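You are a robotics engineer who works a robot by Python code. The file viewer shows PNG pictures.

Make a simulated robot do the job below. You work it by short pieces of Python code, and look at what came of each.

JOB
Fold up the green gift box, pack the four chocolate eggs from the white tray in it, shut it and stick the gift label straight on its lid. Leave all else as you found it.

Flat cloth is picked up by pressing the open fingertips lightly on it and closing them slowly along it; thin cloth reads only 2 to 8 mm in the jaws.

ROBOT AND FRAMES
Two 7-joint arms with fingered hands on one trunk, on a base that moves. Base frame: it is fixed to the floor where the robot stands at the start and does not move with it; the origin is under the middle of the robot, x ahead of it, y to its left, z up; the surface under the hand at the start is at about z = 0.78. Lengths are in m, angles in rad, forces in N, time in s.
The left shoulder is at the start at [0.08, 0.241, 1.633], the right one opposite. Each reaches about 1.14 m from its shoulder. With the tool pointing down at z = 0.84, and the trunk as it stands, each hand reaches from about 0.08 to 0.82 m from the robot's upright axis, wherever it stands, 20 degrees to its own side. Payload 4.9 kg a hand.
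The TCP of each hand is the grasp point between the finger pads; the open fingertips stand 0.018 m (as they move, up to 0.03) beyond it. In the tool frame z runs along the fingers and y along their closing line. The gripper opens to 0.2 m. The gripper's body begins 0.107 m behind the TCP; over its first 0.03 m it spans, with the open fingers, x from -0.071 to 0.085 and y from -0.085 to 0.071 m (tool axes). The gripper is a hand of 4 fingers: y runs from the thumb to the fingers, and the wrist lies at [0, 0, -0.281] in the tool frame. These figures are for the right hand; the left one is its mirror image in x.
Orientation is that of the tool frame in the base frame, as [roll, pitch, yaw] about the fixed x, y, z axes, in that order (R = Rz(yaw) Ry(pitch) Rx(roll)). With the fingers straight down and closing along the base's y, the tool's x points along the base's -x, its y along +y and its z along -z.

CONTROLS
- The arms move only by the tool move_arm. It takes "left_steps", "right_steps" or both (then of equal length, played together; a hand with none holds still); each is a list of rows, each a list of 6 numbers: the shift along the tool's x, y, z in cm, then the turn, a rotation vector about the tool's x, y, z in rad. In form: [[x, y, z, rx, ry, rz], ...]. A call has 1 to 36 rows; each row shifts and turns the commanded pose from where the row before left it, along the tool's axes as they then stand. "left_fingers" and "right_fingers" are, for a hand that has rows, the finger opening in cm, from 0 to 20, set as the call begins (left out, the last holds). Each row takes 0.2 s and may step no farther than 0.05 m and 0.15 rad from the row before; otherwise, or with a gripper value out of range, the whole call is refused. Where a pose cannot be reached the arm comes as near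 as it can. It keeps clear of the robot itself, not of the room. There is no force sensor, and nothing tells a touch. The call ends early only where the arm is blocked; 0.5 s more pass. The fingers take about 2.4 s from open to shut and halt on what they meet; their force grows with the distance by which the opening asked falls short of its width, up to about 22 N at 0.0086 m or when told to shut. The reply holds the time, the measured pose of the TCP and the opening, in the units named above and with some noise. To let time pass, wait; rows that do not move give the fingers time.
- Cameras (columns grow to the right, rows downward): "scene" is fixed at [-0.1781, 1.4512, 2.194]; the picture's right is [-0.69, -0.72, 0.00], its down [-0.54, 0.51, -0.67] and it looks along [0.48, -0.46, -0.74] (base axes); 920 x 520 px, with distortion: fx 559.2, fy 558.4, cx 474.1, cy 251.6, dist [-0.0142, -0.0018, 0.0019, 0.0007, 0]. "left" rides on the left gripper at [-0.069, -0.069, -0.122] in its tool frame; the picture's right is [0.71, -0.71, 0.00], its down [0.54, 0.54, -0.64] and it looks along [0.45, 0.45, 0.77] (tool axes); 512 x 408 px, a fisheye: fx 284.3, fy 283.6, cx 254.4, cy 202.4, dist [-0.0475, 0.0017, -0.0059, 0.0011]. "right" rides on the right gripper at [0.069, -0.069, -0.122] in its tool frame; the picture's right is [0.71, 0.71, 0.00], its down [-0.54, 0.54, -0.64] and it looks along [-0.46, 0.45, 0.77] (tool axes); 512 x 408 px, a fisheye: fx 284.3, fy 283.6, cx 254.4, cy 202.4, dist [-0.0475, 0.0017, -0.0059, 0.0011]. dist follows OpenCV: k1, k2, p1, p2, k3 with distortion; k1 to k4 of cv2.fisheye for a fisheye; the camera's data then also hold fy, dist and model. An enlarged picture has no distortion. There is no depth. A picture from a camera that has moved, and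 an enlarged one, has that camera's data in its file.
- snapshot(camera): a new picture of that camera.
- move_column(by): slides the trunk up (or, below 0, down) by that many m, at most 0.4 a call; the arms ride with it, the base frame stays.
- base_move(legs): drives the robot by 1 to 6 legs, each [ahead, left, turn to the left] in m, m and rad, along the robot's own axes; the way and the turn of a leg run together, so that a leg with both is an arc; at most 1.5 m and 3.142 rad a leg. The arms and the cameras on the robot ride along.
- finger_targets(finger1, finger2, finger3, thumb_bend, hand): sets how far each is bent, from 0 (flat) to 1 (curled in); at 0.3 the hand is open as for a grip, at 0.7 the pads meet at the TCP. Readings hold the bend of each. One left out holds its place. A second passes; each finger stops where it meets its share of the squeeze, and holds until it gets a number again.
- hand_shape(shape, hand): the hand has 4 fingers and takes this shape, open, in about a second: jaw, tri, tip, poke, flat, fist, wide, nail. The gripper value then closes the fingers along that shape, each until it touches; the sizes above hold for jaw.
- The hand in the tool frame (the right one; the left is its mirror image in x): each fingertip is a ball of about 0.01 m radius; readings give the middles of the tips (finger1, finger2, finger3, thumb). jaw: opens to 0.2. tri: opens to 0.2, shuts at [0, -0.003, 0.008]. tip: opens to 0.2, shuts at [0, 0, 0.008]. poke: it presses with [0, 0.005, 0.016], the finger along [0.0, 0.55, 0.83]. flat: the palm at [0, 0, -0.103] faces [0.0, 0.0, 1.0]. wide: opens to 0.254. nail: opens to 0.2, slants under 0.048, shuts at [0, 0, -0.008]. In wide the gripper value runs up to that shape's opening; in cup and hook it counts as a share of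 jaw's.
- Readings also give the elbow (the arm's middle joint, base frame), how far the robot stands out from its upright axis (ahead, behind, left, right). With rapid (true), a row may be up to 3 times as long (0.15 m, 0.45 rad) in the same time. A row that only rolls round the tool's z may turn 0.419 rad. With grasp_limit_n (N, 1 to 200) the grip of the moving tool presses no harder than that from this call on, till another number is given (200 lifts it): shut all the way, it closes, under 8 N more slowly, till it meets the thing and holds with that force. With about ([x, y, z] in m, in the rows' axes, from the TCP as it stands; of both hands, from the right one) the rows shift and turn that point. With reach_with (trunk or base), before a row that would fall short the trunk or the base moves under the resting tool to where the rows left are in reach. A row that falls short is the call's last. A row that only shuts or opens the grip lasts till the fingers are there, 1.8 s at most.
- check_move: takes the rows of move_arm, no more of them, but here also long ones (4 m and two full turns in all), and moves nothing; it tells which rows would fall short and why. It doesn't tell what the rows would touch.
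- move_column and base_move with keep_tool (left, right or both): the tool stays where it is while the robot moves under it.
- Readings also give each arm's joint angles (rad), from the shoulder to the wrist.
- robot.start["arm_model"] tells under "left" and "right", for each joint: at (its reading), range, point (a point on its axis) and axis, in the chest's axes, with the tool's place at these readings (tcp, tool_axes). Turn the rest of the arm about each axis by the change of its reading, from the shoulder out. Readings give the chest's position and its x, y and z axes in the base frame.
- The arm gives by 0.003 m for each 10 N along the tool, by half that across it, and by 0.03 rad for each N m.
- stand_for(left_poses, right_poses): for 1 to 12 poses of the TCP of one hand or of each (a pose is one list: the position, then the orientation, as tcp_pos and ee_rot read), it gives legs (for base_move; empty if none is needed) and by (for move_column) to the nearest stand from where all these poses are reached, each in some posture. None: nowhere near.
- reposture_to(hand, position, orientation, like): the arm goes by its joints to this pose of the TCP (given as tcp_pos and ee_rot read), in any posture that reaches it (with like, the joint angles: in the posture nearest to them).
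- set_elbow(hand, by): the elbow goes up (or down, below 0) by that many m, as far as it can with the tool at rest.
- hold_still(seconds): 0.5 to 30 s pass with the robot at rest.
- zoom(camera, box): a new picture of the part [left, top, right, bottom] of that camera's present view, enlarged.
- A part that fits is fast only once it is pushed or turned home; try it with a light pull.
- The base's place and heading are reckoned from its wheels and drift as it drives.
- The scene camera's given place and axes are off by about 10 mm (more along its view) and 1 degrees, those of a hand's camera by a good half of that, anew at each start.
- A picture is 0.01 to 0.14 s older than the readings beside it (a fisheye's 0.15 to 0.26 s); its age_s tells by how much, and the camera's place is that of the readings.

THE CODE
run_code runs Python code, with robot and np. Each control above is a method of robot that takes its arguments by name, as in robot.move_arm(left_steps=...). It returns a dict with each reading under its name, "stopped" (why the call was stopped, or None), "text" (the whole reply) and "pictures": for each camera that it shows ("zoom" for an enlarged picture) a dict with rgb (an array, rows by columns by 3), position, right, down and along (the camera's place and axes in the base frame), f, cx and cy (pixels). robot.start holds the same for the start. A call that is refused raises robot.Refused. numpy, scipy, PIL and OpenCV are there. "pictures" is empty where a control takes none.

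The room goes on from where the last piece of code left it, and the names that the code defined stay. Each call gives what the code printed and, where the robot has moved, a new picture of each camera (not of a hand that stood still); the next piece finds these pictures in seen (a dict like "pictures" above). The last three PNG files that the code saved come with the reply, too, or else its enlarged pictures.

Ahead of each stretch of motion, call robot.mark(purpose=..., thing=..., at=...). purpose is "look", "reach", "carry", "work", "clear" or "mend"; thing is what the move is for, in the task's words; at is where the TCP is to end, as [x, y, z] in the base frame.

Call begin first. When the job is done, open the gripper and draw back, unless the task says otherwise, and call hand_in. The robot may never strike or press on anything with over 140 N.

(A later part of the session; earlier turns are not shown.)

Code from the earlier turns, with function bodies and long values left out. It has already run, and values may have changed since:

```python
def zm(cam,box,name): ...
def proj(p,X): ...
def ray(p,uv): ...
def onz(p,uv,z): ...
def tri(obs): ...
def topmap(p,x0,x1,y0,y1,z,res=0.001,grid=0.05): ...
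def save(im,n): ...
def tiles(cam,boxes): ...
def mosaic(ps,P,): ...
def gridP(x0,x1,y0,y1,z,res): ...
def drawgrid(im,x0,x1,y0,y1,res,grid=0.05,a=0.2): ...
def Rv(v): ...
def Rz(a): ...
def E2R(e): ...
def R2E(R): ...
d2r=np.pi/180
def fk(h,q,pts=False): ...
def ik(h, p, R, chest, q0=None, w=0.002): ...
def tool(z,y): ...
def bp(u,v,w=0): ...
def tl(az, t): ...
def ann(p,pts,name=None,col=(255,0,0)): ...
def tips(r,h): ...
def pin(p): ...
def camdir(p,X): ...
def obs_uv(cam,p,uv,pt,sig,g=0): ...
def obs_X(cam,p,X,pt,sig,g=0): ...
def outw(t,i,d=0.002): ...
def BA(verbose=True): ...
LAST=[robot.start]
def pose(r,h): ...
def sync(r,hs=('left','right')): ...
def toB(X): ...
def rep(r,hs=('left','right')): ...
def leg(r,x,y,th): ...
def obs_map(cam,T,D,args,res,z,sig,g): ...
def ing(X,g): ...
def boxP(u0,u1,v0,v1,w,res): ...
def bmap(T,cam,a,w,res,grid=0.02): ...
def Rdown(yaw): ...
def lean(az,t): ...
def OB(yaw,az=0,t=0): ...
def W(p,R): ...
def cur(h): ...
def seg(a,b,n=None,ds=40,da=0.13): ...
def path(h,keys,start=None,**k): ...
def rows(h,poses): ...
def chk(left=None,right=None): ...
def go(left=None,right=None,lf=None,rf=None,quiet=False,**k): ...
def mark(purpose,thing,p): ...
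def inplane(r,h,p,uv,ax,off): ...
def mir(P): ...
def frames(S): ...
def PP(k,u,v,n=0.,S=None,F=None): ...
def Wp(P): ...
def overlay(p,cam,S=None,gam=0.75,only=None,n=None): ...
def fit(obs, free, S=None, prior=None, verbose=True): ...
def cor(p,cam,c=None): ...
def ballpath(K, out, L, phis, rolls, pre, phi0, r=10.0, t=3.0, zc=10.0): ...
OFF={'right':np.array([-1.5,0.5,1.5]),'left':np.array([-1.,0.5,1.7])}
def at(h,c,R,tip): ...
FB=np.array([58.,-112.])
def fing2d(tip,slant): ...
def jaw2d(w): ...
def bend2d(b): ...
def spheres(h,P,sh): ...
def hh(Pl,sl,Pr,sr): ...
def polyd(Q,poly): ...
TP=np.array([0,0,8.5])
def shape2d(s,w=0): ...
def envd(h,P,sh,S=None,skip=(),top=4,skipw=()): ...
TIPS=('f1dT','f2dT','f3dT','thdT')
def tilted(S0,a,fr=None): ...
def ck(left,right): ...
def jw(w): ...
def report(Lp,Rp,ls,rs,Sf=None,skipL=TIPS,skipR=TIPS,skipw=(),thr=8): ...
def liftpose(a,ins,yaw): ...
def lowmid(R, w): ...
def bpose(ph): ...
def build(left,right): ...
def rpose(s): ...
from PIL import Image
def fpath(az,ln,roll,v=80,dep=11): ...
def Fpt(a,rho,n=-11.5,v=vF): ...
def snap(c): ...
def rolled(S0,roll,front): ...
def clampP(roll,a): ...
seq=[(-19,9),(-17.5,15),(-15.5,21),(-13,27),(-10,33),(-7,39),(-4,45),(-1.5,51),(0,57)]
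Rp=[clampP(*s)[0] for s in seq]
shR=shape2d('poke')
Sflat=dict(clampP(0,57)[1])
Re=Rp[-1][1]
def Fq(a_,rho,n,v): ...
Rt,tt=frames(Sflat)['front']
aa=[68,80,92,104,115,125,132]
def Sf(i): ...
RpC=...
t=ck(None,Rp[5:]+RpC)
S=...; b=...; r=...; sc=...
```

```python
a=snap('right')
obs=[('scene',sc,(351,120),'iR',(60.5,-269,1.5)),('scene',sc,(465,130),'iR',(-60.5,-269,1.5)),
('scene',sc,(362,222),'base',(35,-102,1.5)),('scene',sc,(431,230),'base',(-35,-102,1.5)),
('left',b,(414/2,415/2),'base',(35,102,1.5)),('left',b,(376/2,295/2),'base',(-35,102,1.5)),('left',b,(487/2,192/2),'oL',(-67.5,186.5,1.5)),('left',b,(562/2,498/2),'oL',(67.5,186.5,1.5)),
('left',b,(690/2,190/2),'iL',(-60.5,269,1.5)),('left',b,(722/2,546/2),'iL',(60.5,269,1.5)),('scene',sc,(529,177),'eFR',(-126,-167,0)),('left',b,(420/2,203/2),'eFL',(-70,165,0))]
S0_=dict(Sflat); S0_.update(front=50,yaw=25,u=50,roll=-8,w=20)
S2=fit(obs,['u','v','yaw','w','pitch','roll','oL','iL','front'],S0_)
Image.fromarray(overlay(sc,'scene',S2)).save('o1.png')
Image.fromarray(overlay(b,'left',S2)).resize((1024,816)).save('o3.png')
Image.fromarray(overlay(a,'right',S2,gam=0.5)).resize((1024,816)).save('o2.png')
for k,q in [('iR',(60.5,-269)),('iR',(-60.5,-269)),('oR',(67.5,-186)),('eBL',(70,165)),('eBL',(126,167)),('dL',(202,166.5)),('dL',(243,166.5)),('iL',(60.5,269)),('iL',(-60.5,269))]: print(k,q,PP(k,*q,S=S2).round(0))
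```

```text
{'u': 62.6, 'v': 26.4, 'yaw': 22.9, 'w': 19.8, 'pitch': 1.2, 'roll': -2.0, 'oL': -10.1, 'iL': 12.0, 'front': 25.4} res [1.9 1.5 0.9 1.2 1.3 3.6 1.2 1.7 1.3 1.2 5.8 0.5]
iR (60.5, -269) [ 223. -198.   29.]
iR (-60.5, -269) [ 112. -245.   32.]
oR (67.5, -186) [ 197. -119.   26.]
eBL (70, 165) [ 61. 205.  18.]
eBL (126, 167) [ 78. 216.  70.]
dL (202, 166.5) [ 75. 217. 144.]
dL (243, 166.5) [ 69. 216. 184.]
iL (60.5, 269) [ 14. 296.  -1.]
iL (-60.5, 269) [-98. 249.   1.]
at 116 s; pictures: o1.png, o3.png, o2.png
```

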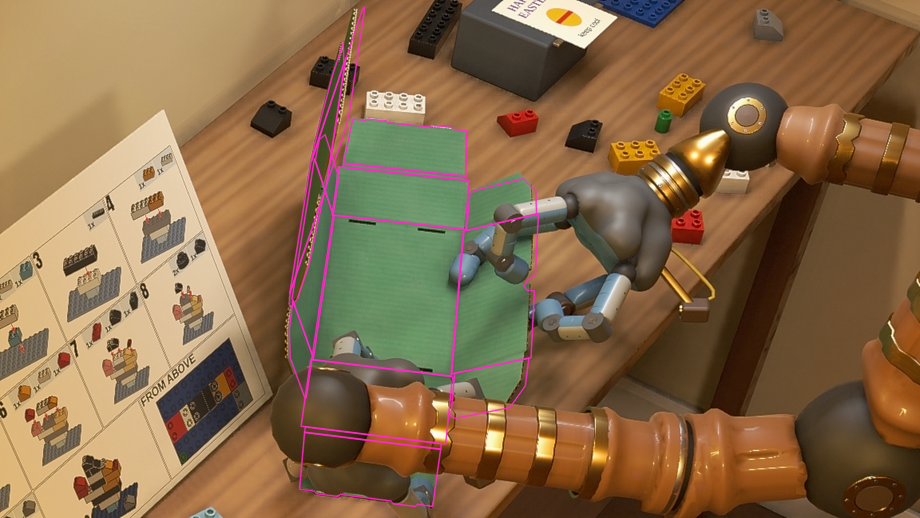

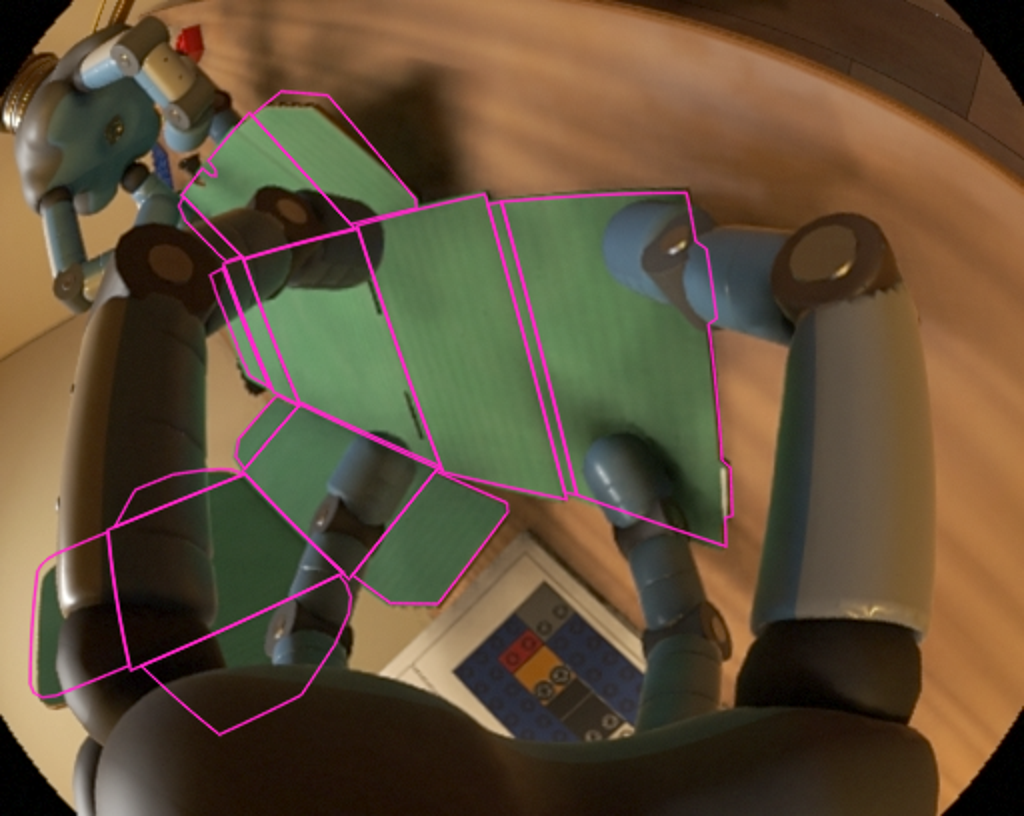

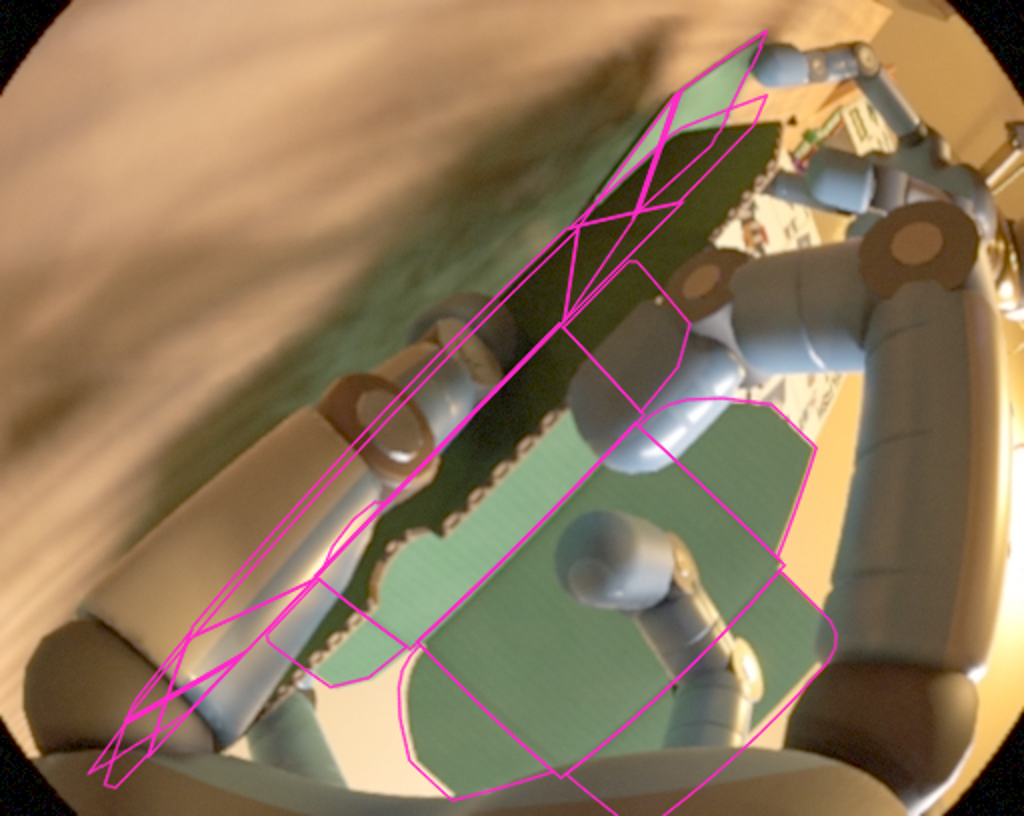

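```python
obs2=obs[:10]+[('right',a,(443/2,535/2),'front',(-143.5,11,0)),('right',a,(375/2,610/2),'front',(-143.5,-11,0)),('right',a,(780/2,124/2),'eFL',(-126,167,0)),('left',b,(420/2,203/2),'eFL',(-70,165,0))]
S2=fit(obs2,['u','v','yaw','w','pitch','roll','oL','iL','front'],S2)
r=LAST[0]; T_=toB(tips(r,'right'))*1000
for k in ('front','base'):
    R_,t_=frames(S2)[k]; print(k,((T_-t_)@R_+[66.5,0,0]).round(1))
R_,t_=frames(S2)['iL']; print('left pads',((toB(tips(r,'left'))*1000-t_)@R_).round(1))
Image.fromarray(overlay(a,'right',S2,gam=0.5)).resize((1024,816)).save('o2.png')
# bricks / card unmoved?
z0=zm('scene',[500,85,700,265],'sc.png')
```

```text
{'u': 63.0, 'v': 26.6, 'yaw': 23.1, 'w': 19.2, 'pitch': 0.6, 'roll': -2.0, 'oL': -9.8, 'iL': 11.7, 'front': 37.3} res [1.6 1.  0.2 0.2 1.6 3.2 0.5 1.7 0.9 1.1 2.1 1.2 1.4 1.1]
front [[-100.9   58.    -4.7]
 [ -85.8   31.3   33.5]
 [ -10.5  -23.8   10.6]
 [ -38.9   50.7   -9.9]]
base [[-83.1  58.   57.5]
 [-47.9  31.3  78.6]
 [ -1.9 -23.8  14.8]
 [-36.9  50.7  15.7]]
left pads [[-64.2 213.9  72.4]
 [  8.3 187.1  72.8]
 [ 29.1 236.3  15.9]
 [-44.9 261.6  16.7]]
at 116 s; pictures: o2.png, sc.png
```

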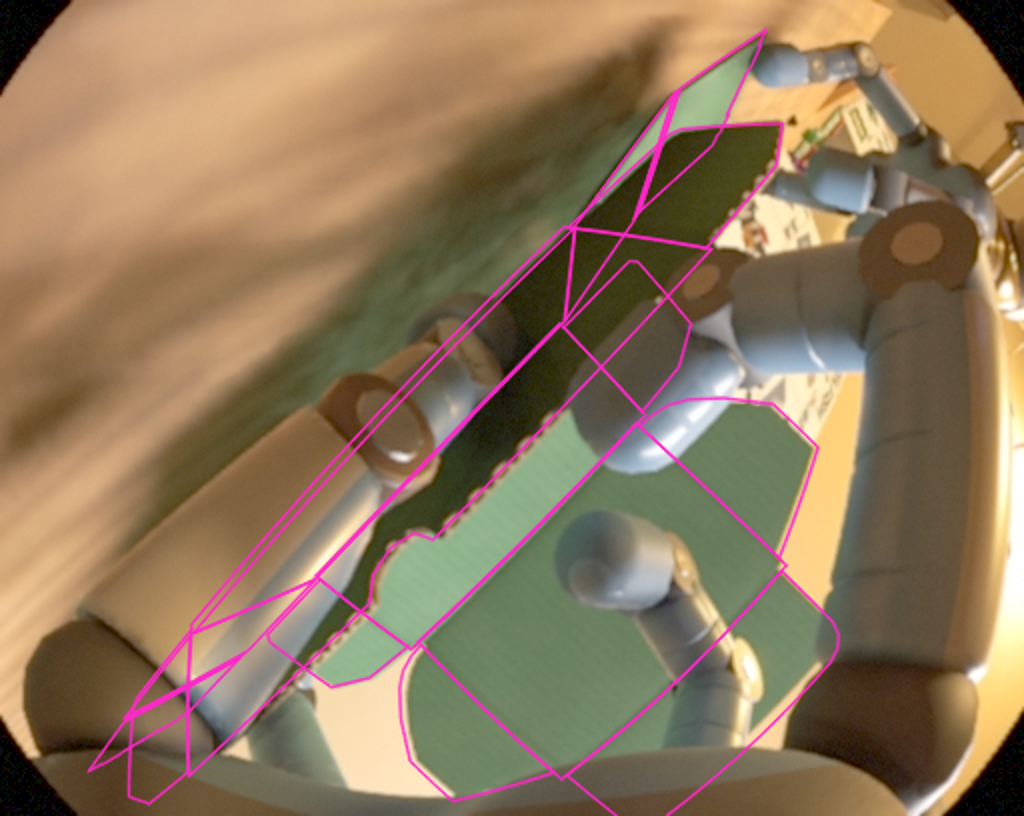

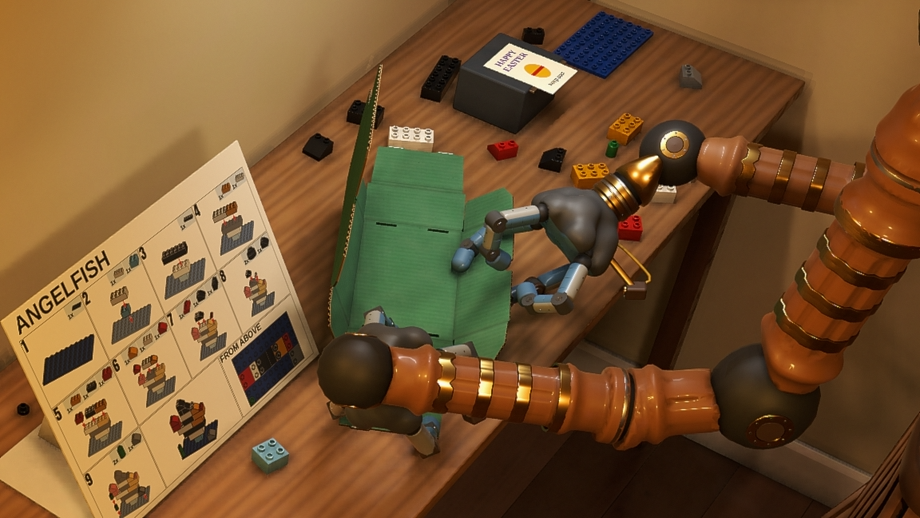

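```python
P0=cur('right')
piv=np.array([-45.,250,0]); 
def back(fr,lift,S=S2):
    # lift about strip axis, then yaw/shift back
    ax=frames(S)['oL'][0][:,0]; k0=PP('oL',0,189,S=S)
    Rl=Rv(-ax*lift*d2r); Ry=Rz(-fr*19*d2r); sh=np.array([-14.,0,0])*fr
    f=lambda p: Ry@(Rl@(p-k0)+k0-piv)+piv+sh
    Sn=dict(S); c=f(PP('base',0,0,S=S)); Sn.update(u=c[0],v=c[1],w=c[2]-1.5,yaw=S['yaw']-fr*19,roll=S['roll']-lift,iL=S['iL']+lift)
    return (f(P0[0]),Ry@Rl@P0[1]),Sn
for lift in (0,15,25,35,45):
    P,Sn=back(1,lift); print(lift,P[0].round(0),{k:round(float(Sn[k]),1) for k in ('u','v','w','yaw')},hh(cur('left'),jw(90),P,shR),ck(None,path('right',[back(0.5,lift/2)[0],P]))[:110])
    print('    ',envd('left',cur('left'),jw(90),Sn,TIPS,3,('iL','table')))
```

```text
0 [-137.   43.   49.] {'u': -29.6, 'v': 3.6, 'w': 19.2, 'yaw': 4.1} (131.8, 'f1d', 'f1m') every row is in reach
     [(35.7, 'f2d', 'eBL'), (45.1, 'f2p', 'dL'), (48.2, 'f3d', 'sL')]
15 [-138.   60.   83.] {'u': -30.0, 'v': 15.2, 'w': 67.0, 'yaw': 4.1} (115.3, 'f1m', 'f1m') every row is in reach
     [(19.0, 'f2p', 'dL'), (28.0, 'f2d', 'eBL'), (47.6, 'f1d', 'eFL')]
25 [-139.   76.  104.] {'u': -30.7, 'v': 29.7, 'w': 96.5, 'yaw': 4.1} (105.2, 'f1m', 'f1m') every row is in reach
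     [(11.5, 'f2p', 'dL'), (25.5, 'f2m', 'eBL'), (44.4, 'f1d', 'eFL')]
35 [-140.   95.  121.] {'u': -31.9, 'v': 49.0, 'w': 123.0, 'yaw': 4.1} (86.9, 'f1p', 'f2m') every row is in reach
     [(11.9, 'f2p', 'dL'), (23.2, 'f2m', 'eBL'), (37.0, 'f2p', 'lid')]
45 [-142.  117.  134.] {'u': -33.3, 'v': 72.6, 'w': 145.7, 'yaw': 4.1} (67.7, 'f1p', 'f2m') every row is in reach
     [(6.9, 'palm', 'dL'), (20.2, 'f2m', 'eBL'), (22.6, 'f2p', 'lid')]
at 116 s; pictures: scene
```

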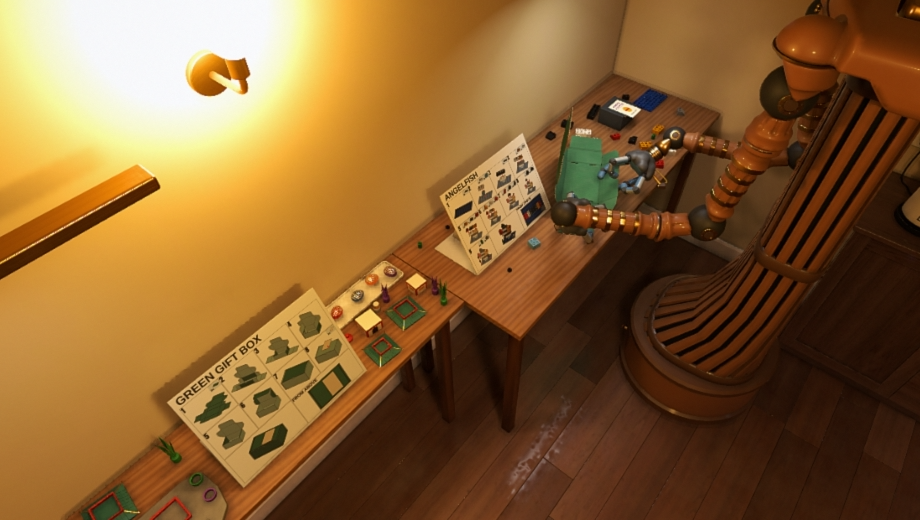

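```python
seqb=[(0.12,7),(0.3,14),(0.5,21),(0.7,28),(0.87,34),(1,39),(1,32),(1,24),(1,16),(1,8),(1,1)]
Rp=[back(*s)[0] for s in seqb]
Pe,Se=back(1,0); Pe=(Pe[0]+[0,-1,-18],Rv([2*d2r,0,0])@Pe[1]); Rp.append(Pe)
L0=cur('left'); Lp=[(L0[0]+[0,0,2.5],L0[1])]*6+[L0]*6
for i,s in enumerate(seqb):
    print(i,envd('left',L0,jw(90),back(*s)[1],TIPS,1,('iL','table')), [PP(k,*q,S=back(*s)[1]).round(0) for k,q in (('iR',(-60,-269)),('dL',(243,166)))])
print(ck(Lp,Rp))
```

```text
0 [(36.3, 'f3d', 'sL')] [array([  90., -243.,   86.]), array([ 57., 232., 185.])]
1 [(30.7, 'f2p', 'dL')] [array([  54., -237.,  140.]), array([ 46., 247., 183.])]
2 [(23.8, 'f2p', 'dL')] [array([  15., -224.,  192.]), array([ 38., 263., 178.])]
3 [(18.8, 'f2p', 'dL')] [array([ -24., -201.,  241.]), array([ 32., 278., 170.])]
4 [(15.1, 'f2p', 'dL')] [array([ -54., -175.,  281.]), array([ 29., 290., 162.])]
5 [(12.5, 'f2p', 'dL')] [array([ -76., -149.,  311.]), array([ 28., 300., 153.])]
6 [(11.6, 'f2p', 'dL')] [array([ -74., -184.,  268.]), array([ 29., 281., 165.])]
7 [(11.9, 'f2p', 'dL')] [array([ -72., -217.,  213.]), array([ 31., 257., 175.])]
8 [(17.9, 'f2p', 'dL')] [array([ -71., -243.,  155.]), array([ 33., 232., 182.])]
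9 [(29.7, 'f2p', 'dL')] [array([ -70., -260.,   94.]), array([ 35., 206., 185.])]
10 [(35.0, 'f2d', 'eBL')] [array([ -70., -268.,   38.]), array([ 36., 184., 185.])]
every row is in reach
at 116 s; pictures: scene
```

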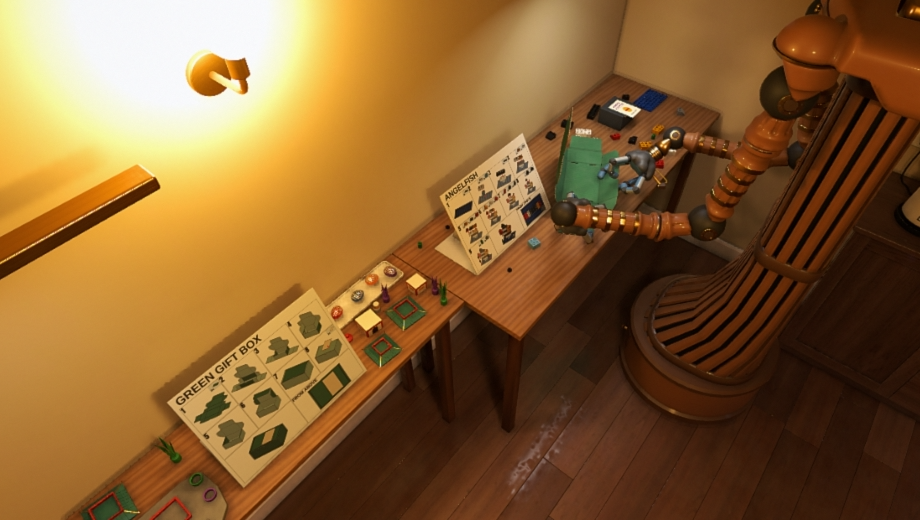

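```python
mark('mend','gift box blank',Rp[5][0])
r=go(left=Lp[:6],right=Rp[:6]); print(r['right_fingertips'])
S=back(*seqb[5])[1]
sc=zm('scene',[525,105,675,240],'sc.png')
Image.fromarray(overlay(sc,'scene',S)).save('o1.png')
b=snap('left'); Image.fromarray(overlay(b,'left',S)).resize((1024,816)).save('o3.png')
```

```text
t 118.6 stopped None base [0.1673, -0.1553, 0.238] chest z 1.4733
  left tcpB [-44.8 228.1  44.8] err [-0.5  2.   0.5] [ 4.  9. -9.] w 0.085 wide [0.55, 0.55, 0.56, 0.53]
    tipsB [[-76.8, 199.1, 65.7], [-10.0, 203.1, 64.9], [-12.8, 247.3, 16.1], [-80.5, 246.2, 15.7]] q [0.272, 0.049, 0.202, 1.593, 0.787, -1.946, -1.035]
  right tcpB [-141.3  105.6  127.1] err [-0.3  1.9  0.6] [-8.  4.  5.] w 0.0475 fingers [0.75, 0.75, 0.42, 0.77]
    tipsB [[-186.1, 129.1, 139.7], [-150.3, 125.4, 173.0], [-97.9, 46.4, 158.1], [-136.7, 100.4, 113.1]] q [-0.077, -0.304, -0.897, 2.04, -0.782, -1.285, 0.141]
[[0.0355, -0.0003, -0.0382], [0.0003, 0.0338, -0.0379], [-0.0796, 0.0, 0.0032], [-0.0003, -0.0088, 0.0129]]
at 119 s; pictures: scene, right, left, sc.png, o1.png, o3.png
```

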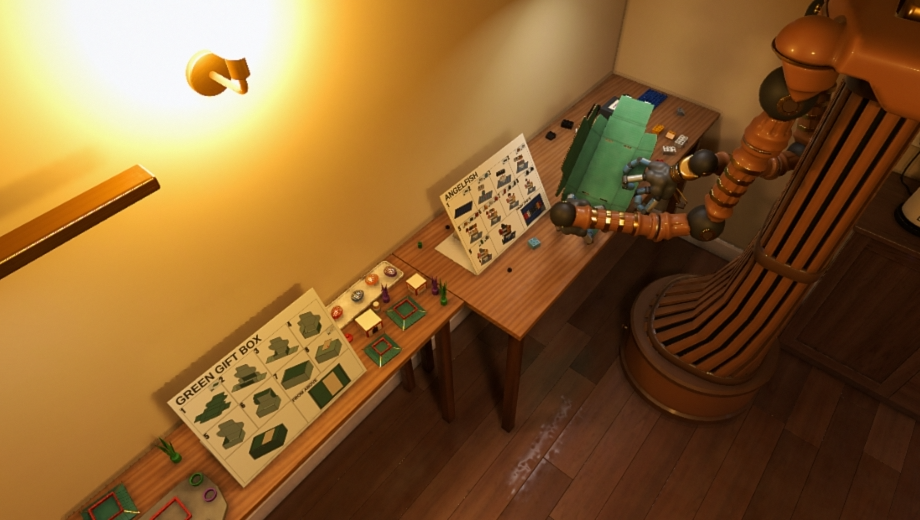

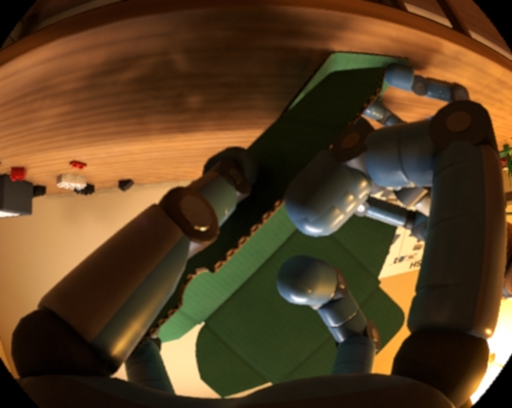

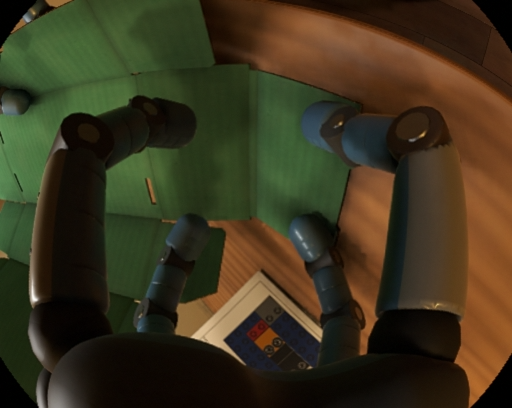

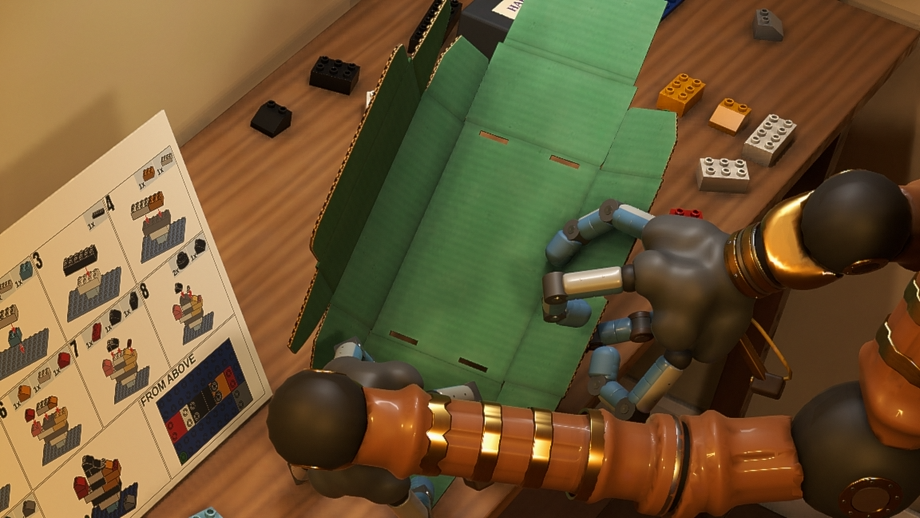

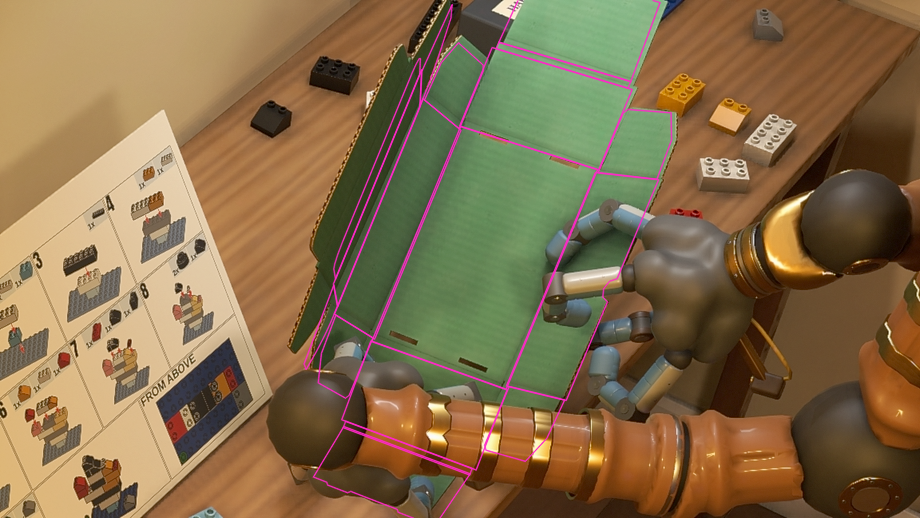

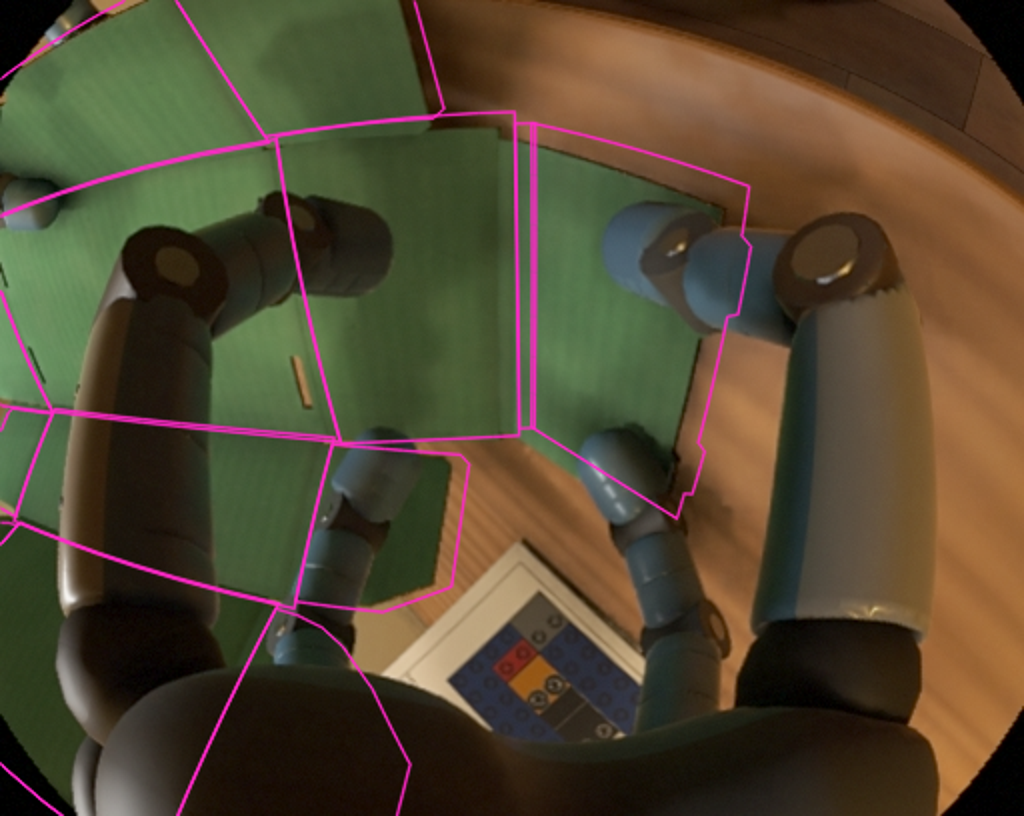

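```python
mark('mend','gift box blank',Rp[-1][0])
r=go(left=Lp[6:],right=Rp[6:]); print(r['right_fingertips'])
S=dict(Se); S.update(w=0,roll=0,oL=0,iL=0,pitch=0)
sc=zm('scene',[525,105,675,240],'sc.png')
Image.fromarray(overlay(sc,'scene',S)).save('o1.png')
b=snap('left'); Image.fromarray(overlay(b,'left',S)).resize((1024,816)).save('o3.png')
```

```text
t 120.3 stopped None base [0.1674, -0.1553, 0.238] chest z 1.4735
  left tcpB [-43.3 228.5  47. ] err [0.9 2.4 5.2] [ 4. -0. -9.] w 0.0891 wide [0.52, 0.52, 0.52, 0.52]
    tipsB [[-79.4, 194.7, 70.0], [-3.4, 198.5, 69.6], [-6.9, 249.6, 13.1], [-81.9, 245.9, 13.8]] q [0.274, 0.049, 0.204, 1.595, 0.794, -1.941, -1.038]
  right tcpB [-139.2   41.4   33.7] err [-1.8 -0.4  3.1] [ 1. -7. -1.] w 0.0461 fingers [0.75, 0.75, 0.36, 0.77]
    tipsB [[-183.0, 50.6, 60.5], [-146.2, 25.9, 81.6], [-87.1, -37.6, 17.2], [-135.6, 46.1, 21.8]] q [-0.401, -0.539, -0.192, 1.934, 0.099, -0.391, 0.007]
[[0.0355, -0.0003, -0.0382], [0.0003, 0.0338, -0.0379], [-0.096, 0.004, 0.0011], [-0.0003, -0.0073, 0.0111]]
at 120 s; pictures: scene, right, left, sc.png, o1.png, o3.png
```

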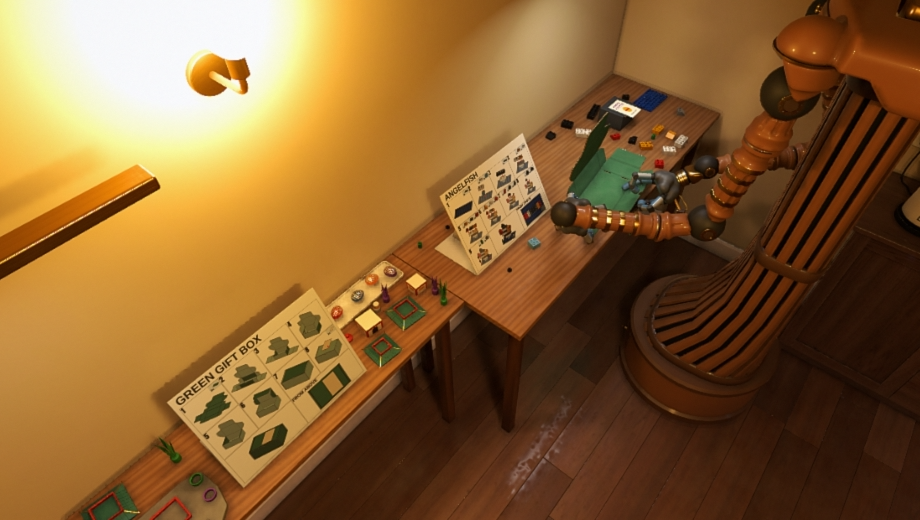

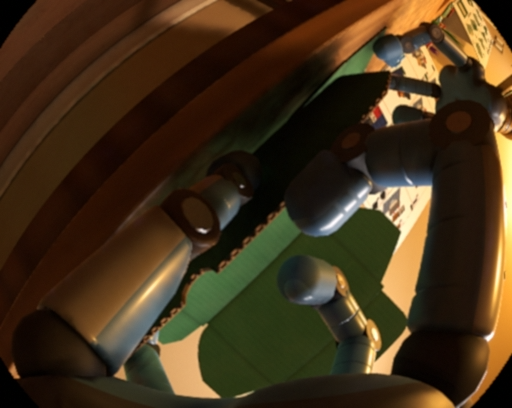

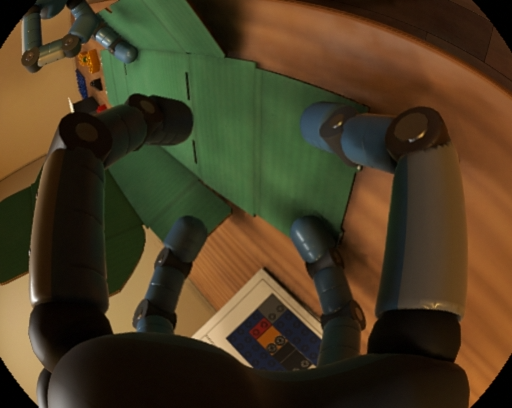

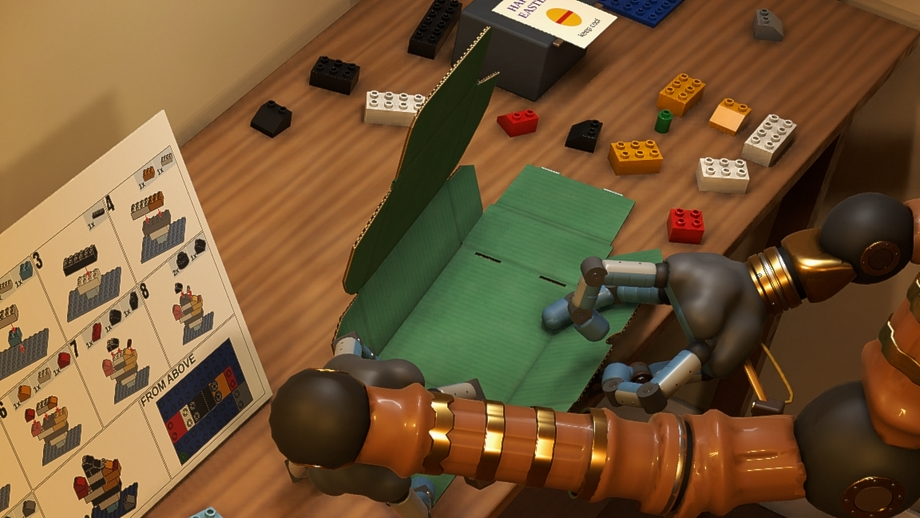

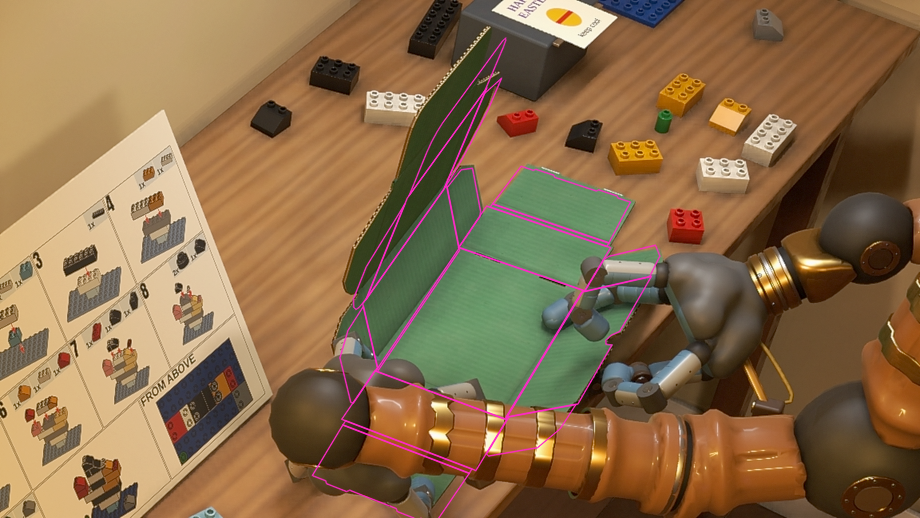

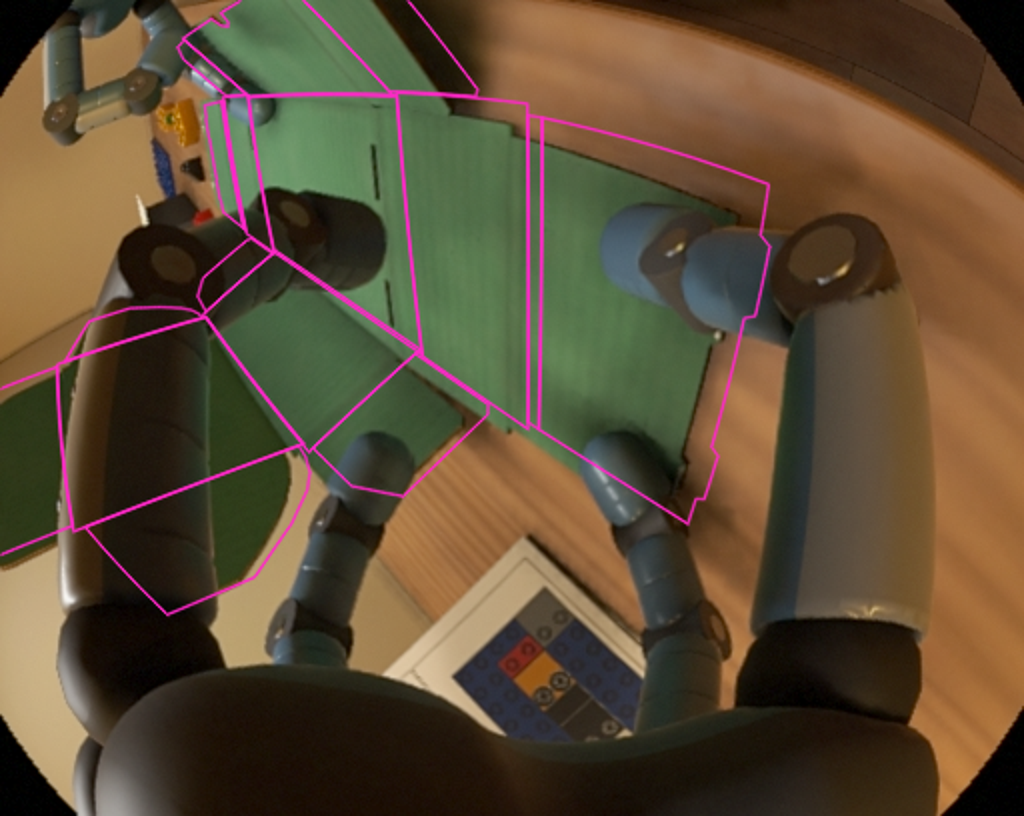

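```python
a=snap('right')
obs=[('scene',sc,(530,164),'iR',(60.5,-269,1.5)),('scene',sc,(636,201),'iR',(-60.5,-269,1.5)),
('scene',sc,(487,257),'base',(35,-102,1.5)),('scene',sc,(551,281),'base',(-35,-102,1.5)),
('left',b,(375/2,171/2),'base',(-35,102,1.5)),('left',b,(390/2,304/2),'base',(35,102,1.5)),('left',b,(511/2,125/2),'oL',(-67.5,186.5,1.5)),('left',b,(510/2,433/2),'oL',(67.5,186.5,1.5)),
('scene',sc,(474,166),'eBR',(126,-167,0)),('scene',sc,(499,72),'dR',(243,-166.5,0)),('left',b,(290/2,452/2),'dL',(147.5,97.5,0)),('left',b,(464/2,422/2),'eBL',(70,165,0)),('left',b,(450/2,112/2),'eFL',(-70,165,0)),('scene',sc,(661,250),'eFR',(-126,-167,0))]
S3=fit(obs,['u','v','yaw','w','roll','back','lid','front'],S)
Image.fromarray(overlay(sc,'scene',S3)).save('o1.png')
Image.fromarray(overlay(a,'right',S3,gam=0.5)).resize((1024,816)).save('o2.png')
print(np.round(jaw2d(0)),np.round(jaw2d(30)),np.round(jaw2d(60)))
```

```text
{'u': -27.4, 'v': -1.6, 'yaw': 2.5, 'w': 3.6, 'roll': 1.1, 'back': 66.7, 'lid': 31.2, 'front': 31.8} res [2.8 1.7 2.3 3.1 1.9 1.5 2.8 4.  2.4 1.  0.9 3.5 3.5 0.3]
[[  58. -112.]
 [  48.  -48.]
 [  32.  -12.]
 [  10.    8.]] [[  58. -112.]
 [  65.  -47.]
 [  47.  -13.]
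 [  25.    8.]] [[  58. -112.]
 [  77.  -50.]
 [  60.  -15.]
 [  40.    8.]]
at 120 s; pictures: o1.png, o2.png
```

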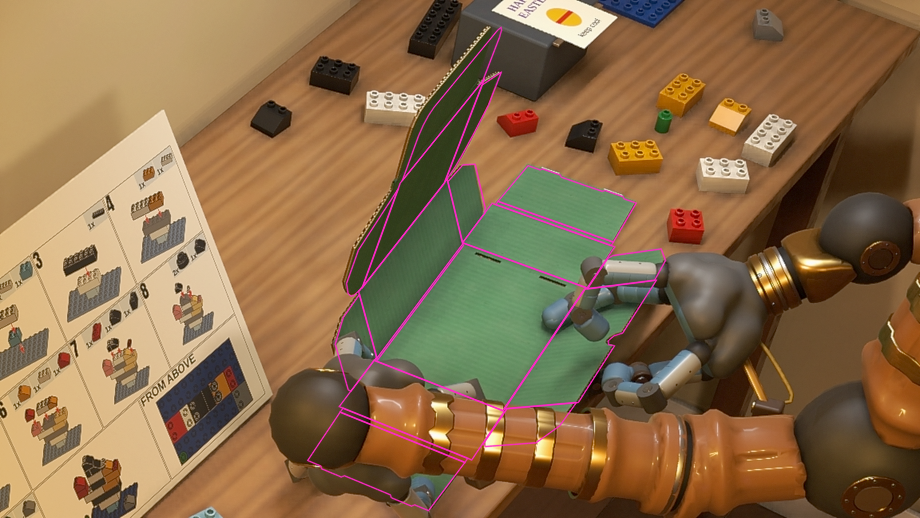

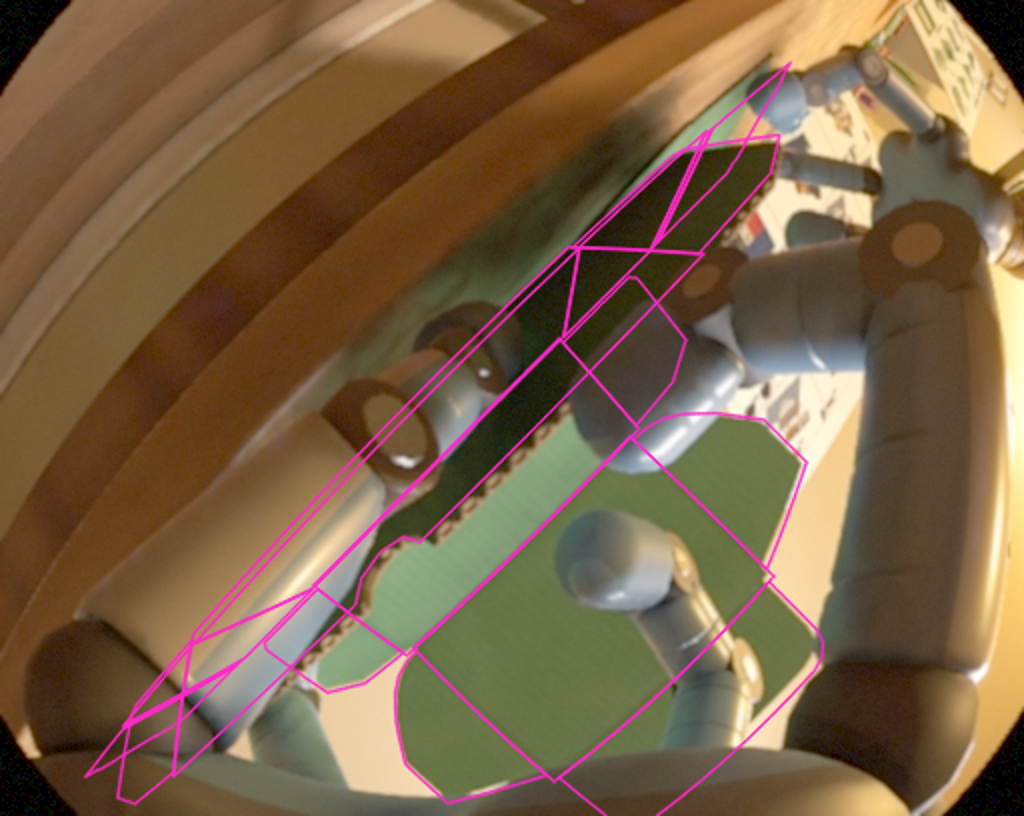

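```python
BX=dict(S3); BX.update(w=0,roll=0,front=20,iL=20)
P0=cur('right'); th0=P0[0]+OFF['right']+P0[1]@TP
ax=np.array([-0.87,-0.5,0])
Ra=Rv(ax*14*d2r)@P0[1]; Rb=Rv(ax*27*d2r)@P0[1]
Rst=OB(45+2.5,-100,36)
Rp=path('right',[at('right',th0+[-6,-2,-6],Ra,TP),at('right',th0+[-30,-10,-8],Rb,TP),at('right',th0+[-52,-20,-2],Rb,TP),((-178,-10,80),OB(55,-122,48)),((-105,-85,165),Rst)])
shR[2]=bend2d(0.3)
report(None,Rp,jw(90),shR,skipR=(),thr=10)
print(ck(None,Rp), envd('right',Rp[-1],jw(254),BX,()), hh(cur('left'),jw(90),Rp[-1],jw(254)))
best=[]
for w_ in (0,20):
 for az in (-90,-100,-110):
  for ln in (20,28,36,44):
   for u0 in (25,32,40,48):
    for v0 in (-50,):
        R=OB(45+2.5+(az+90),az+2.5,ln); P=at('right',PP('base',u0,v0,12.5),R,lowmid(R,w_))
        d=[]
        for a_ in (60,90,110,122,133):
            S=dict(BX); S['front']=a_; d.append([e for e in envd('right',P,jw(w_),S,TIPS,12) if e[2] not in('base','table')][0])
        best.append((min(d),w_,az,ln,u0))
best.sort(key=lambda x:-x[0][0])
for x in best[:10]: print(x)
```

```text
0 [('R', -12.0, 'thd', 'front'), ('R', 0.8, 'f3dT', 'base'), ('R', 3.8, 'f3dT', 'table')]
1 [('R', -12.0, 'thd', 'front'), ('R', 8.3, 'thd', 'table')]
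2 [('R', -10.1, 'thdT', 'front'), ('R', 7.3, 'thd', 'table')]
3 [('R', -5.1, 'thdT', 'front'), ('R', 8.3, 'thdT', 'table')]
4 [('R', 5.3, 'thdT', 'front')]
5 [('R', 5.2, 'thdT', 'front')]
6 [('R', 9.4, 'thdT', 'front')]
rows 14
every row is in reach [(51.8, 'f2d', 'tuck'), (59.5, 'f3d', 'dR'), (67.1, 'f2dT', 'lid'), (77.7, 'thdT', 'eFR')] (242.5, 'f2m', 'f2dT')
((-5.8, 'f2p', 'lid'), 0, -110, 36, 48)
((-7.1, 'thp', 'front'), 0, -110, 28, 40)
((-8.3, 'palm', 'dR'), 0, -100, 44, 40)
((-9.1, 'palm', 'dR'), 0, -100, 28, 32)
((-9.2, 'thp', 'front'), 0, -110, 28, 32)
((-9.3, 'thp', 'front'), 0, -100, 28, 25)
((-10.1, 'thp', 'eFR'), 0, -100, 36, 32)
((-10.2, 'palm', 'dR'), 0, -90, 44, 25)
((-10.2, 'thp', 'front'), 20, -100, 36, 25)
((-10.4, 'f3p', 'eBR'), 20, -100, 44, 40)
at 120 s; pictures: scene
```

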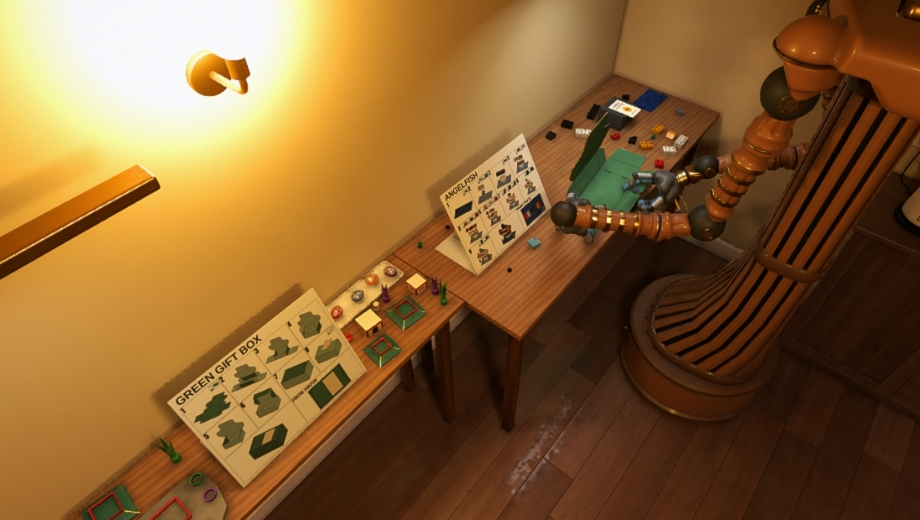

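```python
Rp=path('right',[at('right',th0+[-6,-2,-6],Ra,TP),at('right',th0+[-30,-10,-9],Rb,TP),at('right',th0+[-56,-22,-2],Rb,TP),((-184,-10,80),OB(55,-122,48)),((-95,-80,150),OB(35,-105,36))])
print(envd('right',Rp[-1],jw(254),BX,()))
mark('clear','front wall of the gift box',Rp[-1][0])
r=go(right=Rp)
mark('reach','base of the gift box (to hold it down)',PP('base',45,-50,15))
r=robot.hand_shape(shape='wide',hand='right'); rep(r)
sc=zm('scene',[525,105,675,240],'sc.png')
Image.fromarray(overlay(sc,'scene',BX)).save('o1.png')
b=snap('left'); Image.fromarray(overlay(b,'left',BX)).resize((1024,816)).save('o3.png')
a=snap('right'); Image.fromarray(overlay(a,'right',BX)).resize((1024,816)).save('o2.png')
```

```text
[(28.0, 'f2dT', 'tuck'), (33.4, 'f2dT', 'lid'), (71.8, 'thdT', 'eFR'), (72.9, 'f2d', 'dR')]
t 124.7 stopped None base [0.1674, -0.1553, 0.238] chest z 1.4734
  right tcpB [-98.9 -79.5 148.4] err [-3.9  0.5 -1.6] [-2.  1.  3.] w 0.0448 fingers [0.75, 0.75, 0.3, 0.78]
    tipsB [[-126.4, -76.5, 192.6], [-78.4, -86.1, 194.4], [-30.7, -152.1, 99.8], [-100.9, -75.4, 138.4]] q [-1.126, -0.379, 0.824, 2.213, 0.756, -1.501, -0.091]
t 125.5 stopped None base [0.1674, -0.1553, 0.238] chest z 1.4734
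  left tcpB [-43.6 227.6  49.6] err [0.7 1.6 7.8] [ 5. -2. -4.] w 0.0898 wide [0.52, 0.52, 0.52, 0.52]
    tipsB [[-79.5, 193.6, 72.5], [-3.5, 197.8, 72.2], [-5.6, 249.0, 15.4], [-82.3, 246.9, 16.3]] q [0.274, 0.045, 0.204, 1.6, 0.792, -1.941, -1.037]
  right tcpB [-98.7 -79.9 147.9] err [-3.7  0.1 -2.1] [-4.  2.  3.] w 0.2425 wide [0.12, 0.12, 0.11, 0.1]
    tipsB [[-181.7, 10.3, 205.1], [5.9, -25.6, 215.0], [-17.2, -180.2, 103.0], [-204.1, -141.9, 94.6]] q [-1.126, -0.379, 0.824, 2.213, 0.752, -1.503, -0.091]
at 126 s; pictures: scene, right, o1.png, o3.png, o2.png
```

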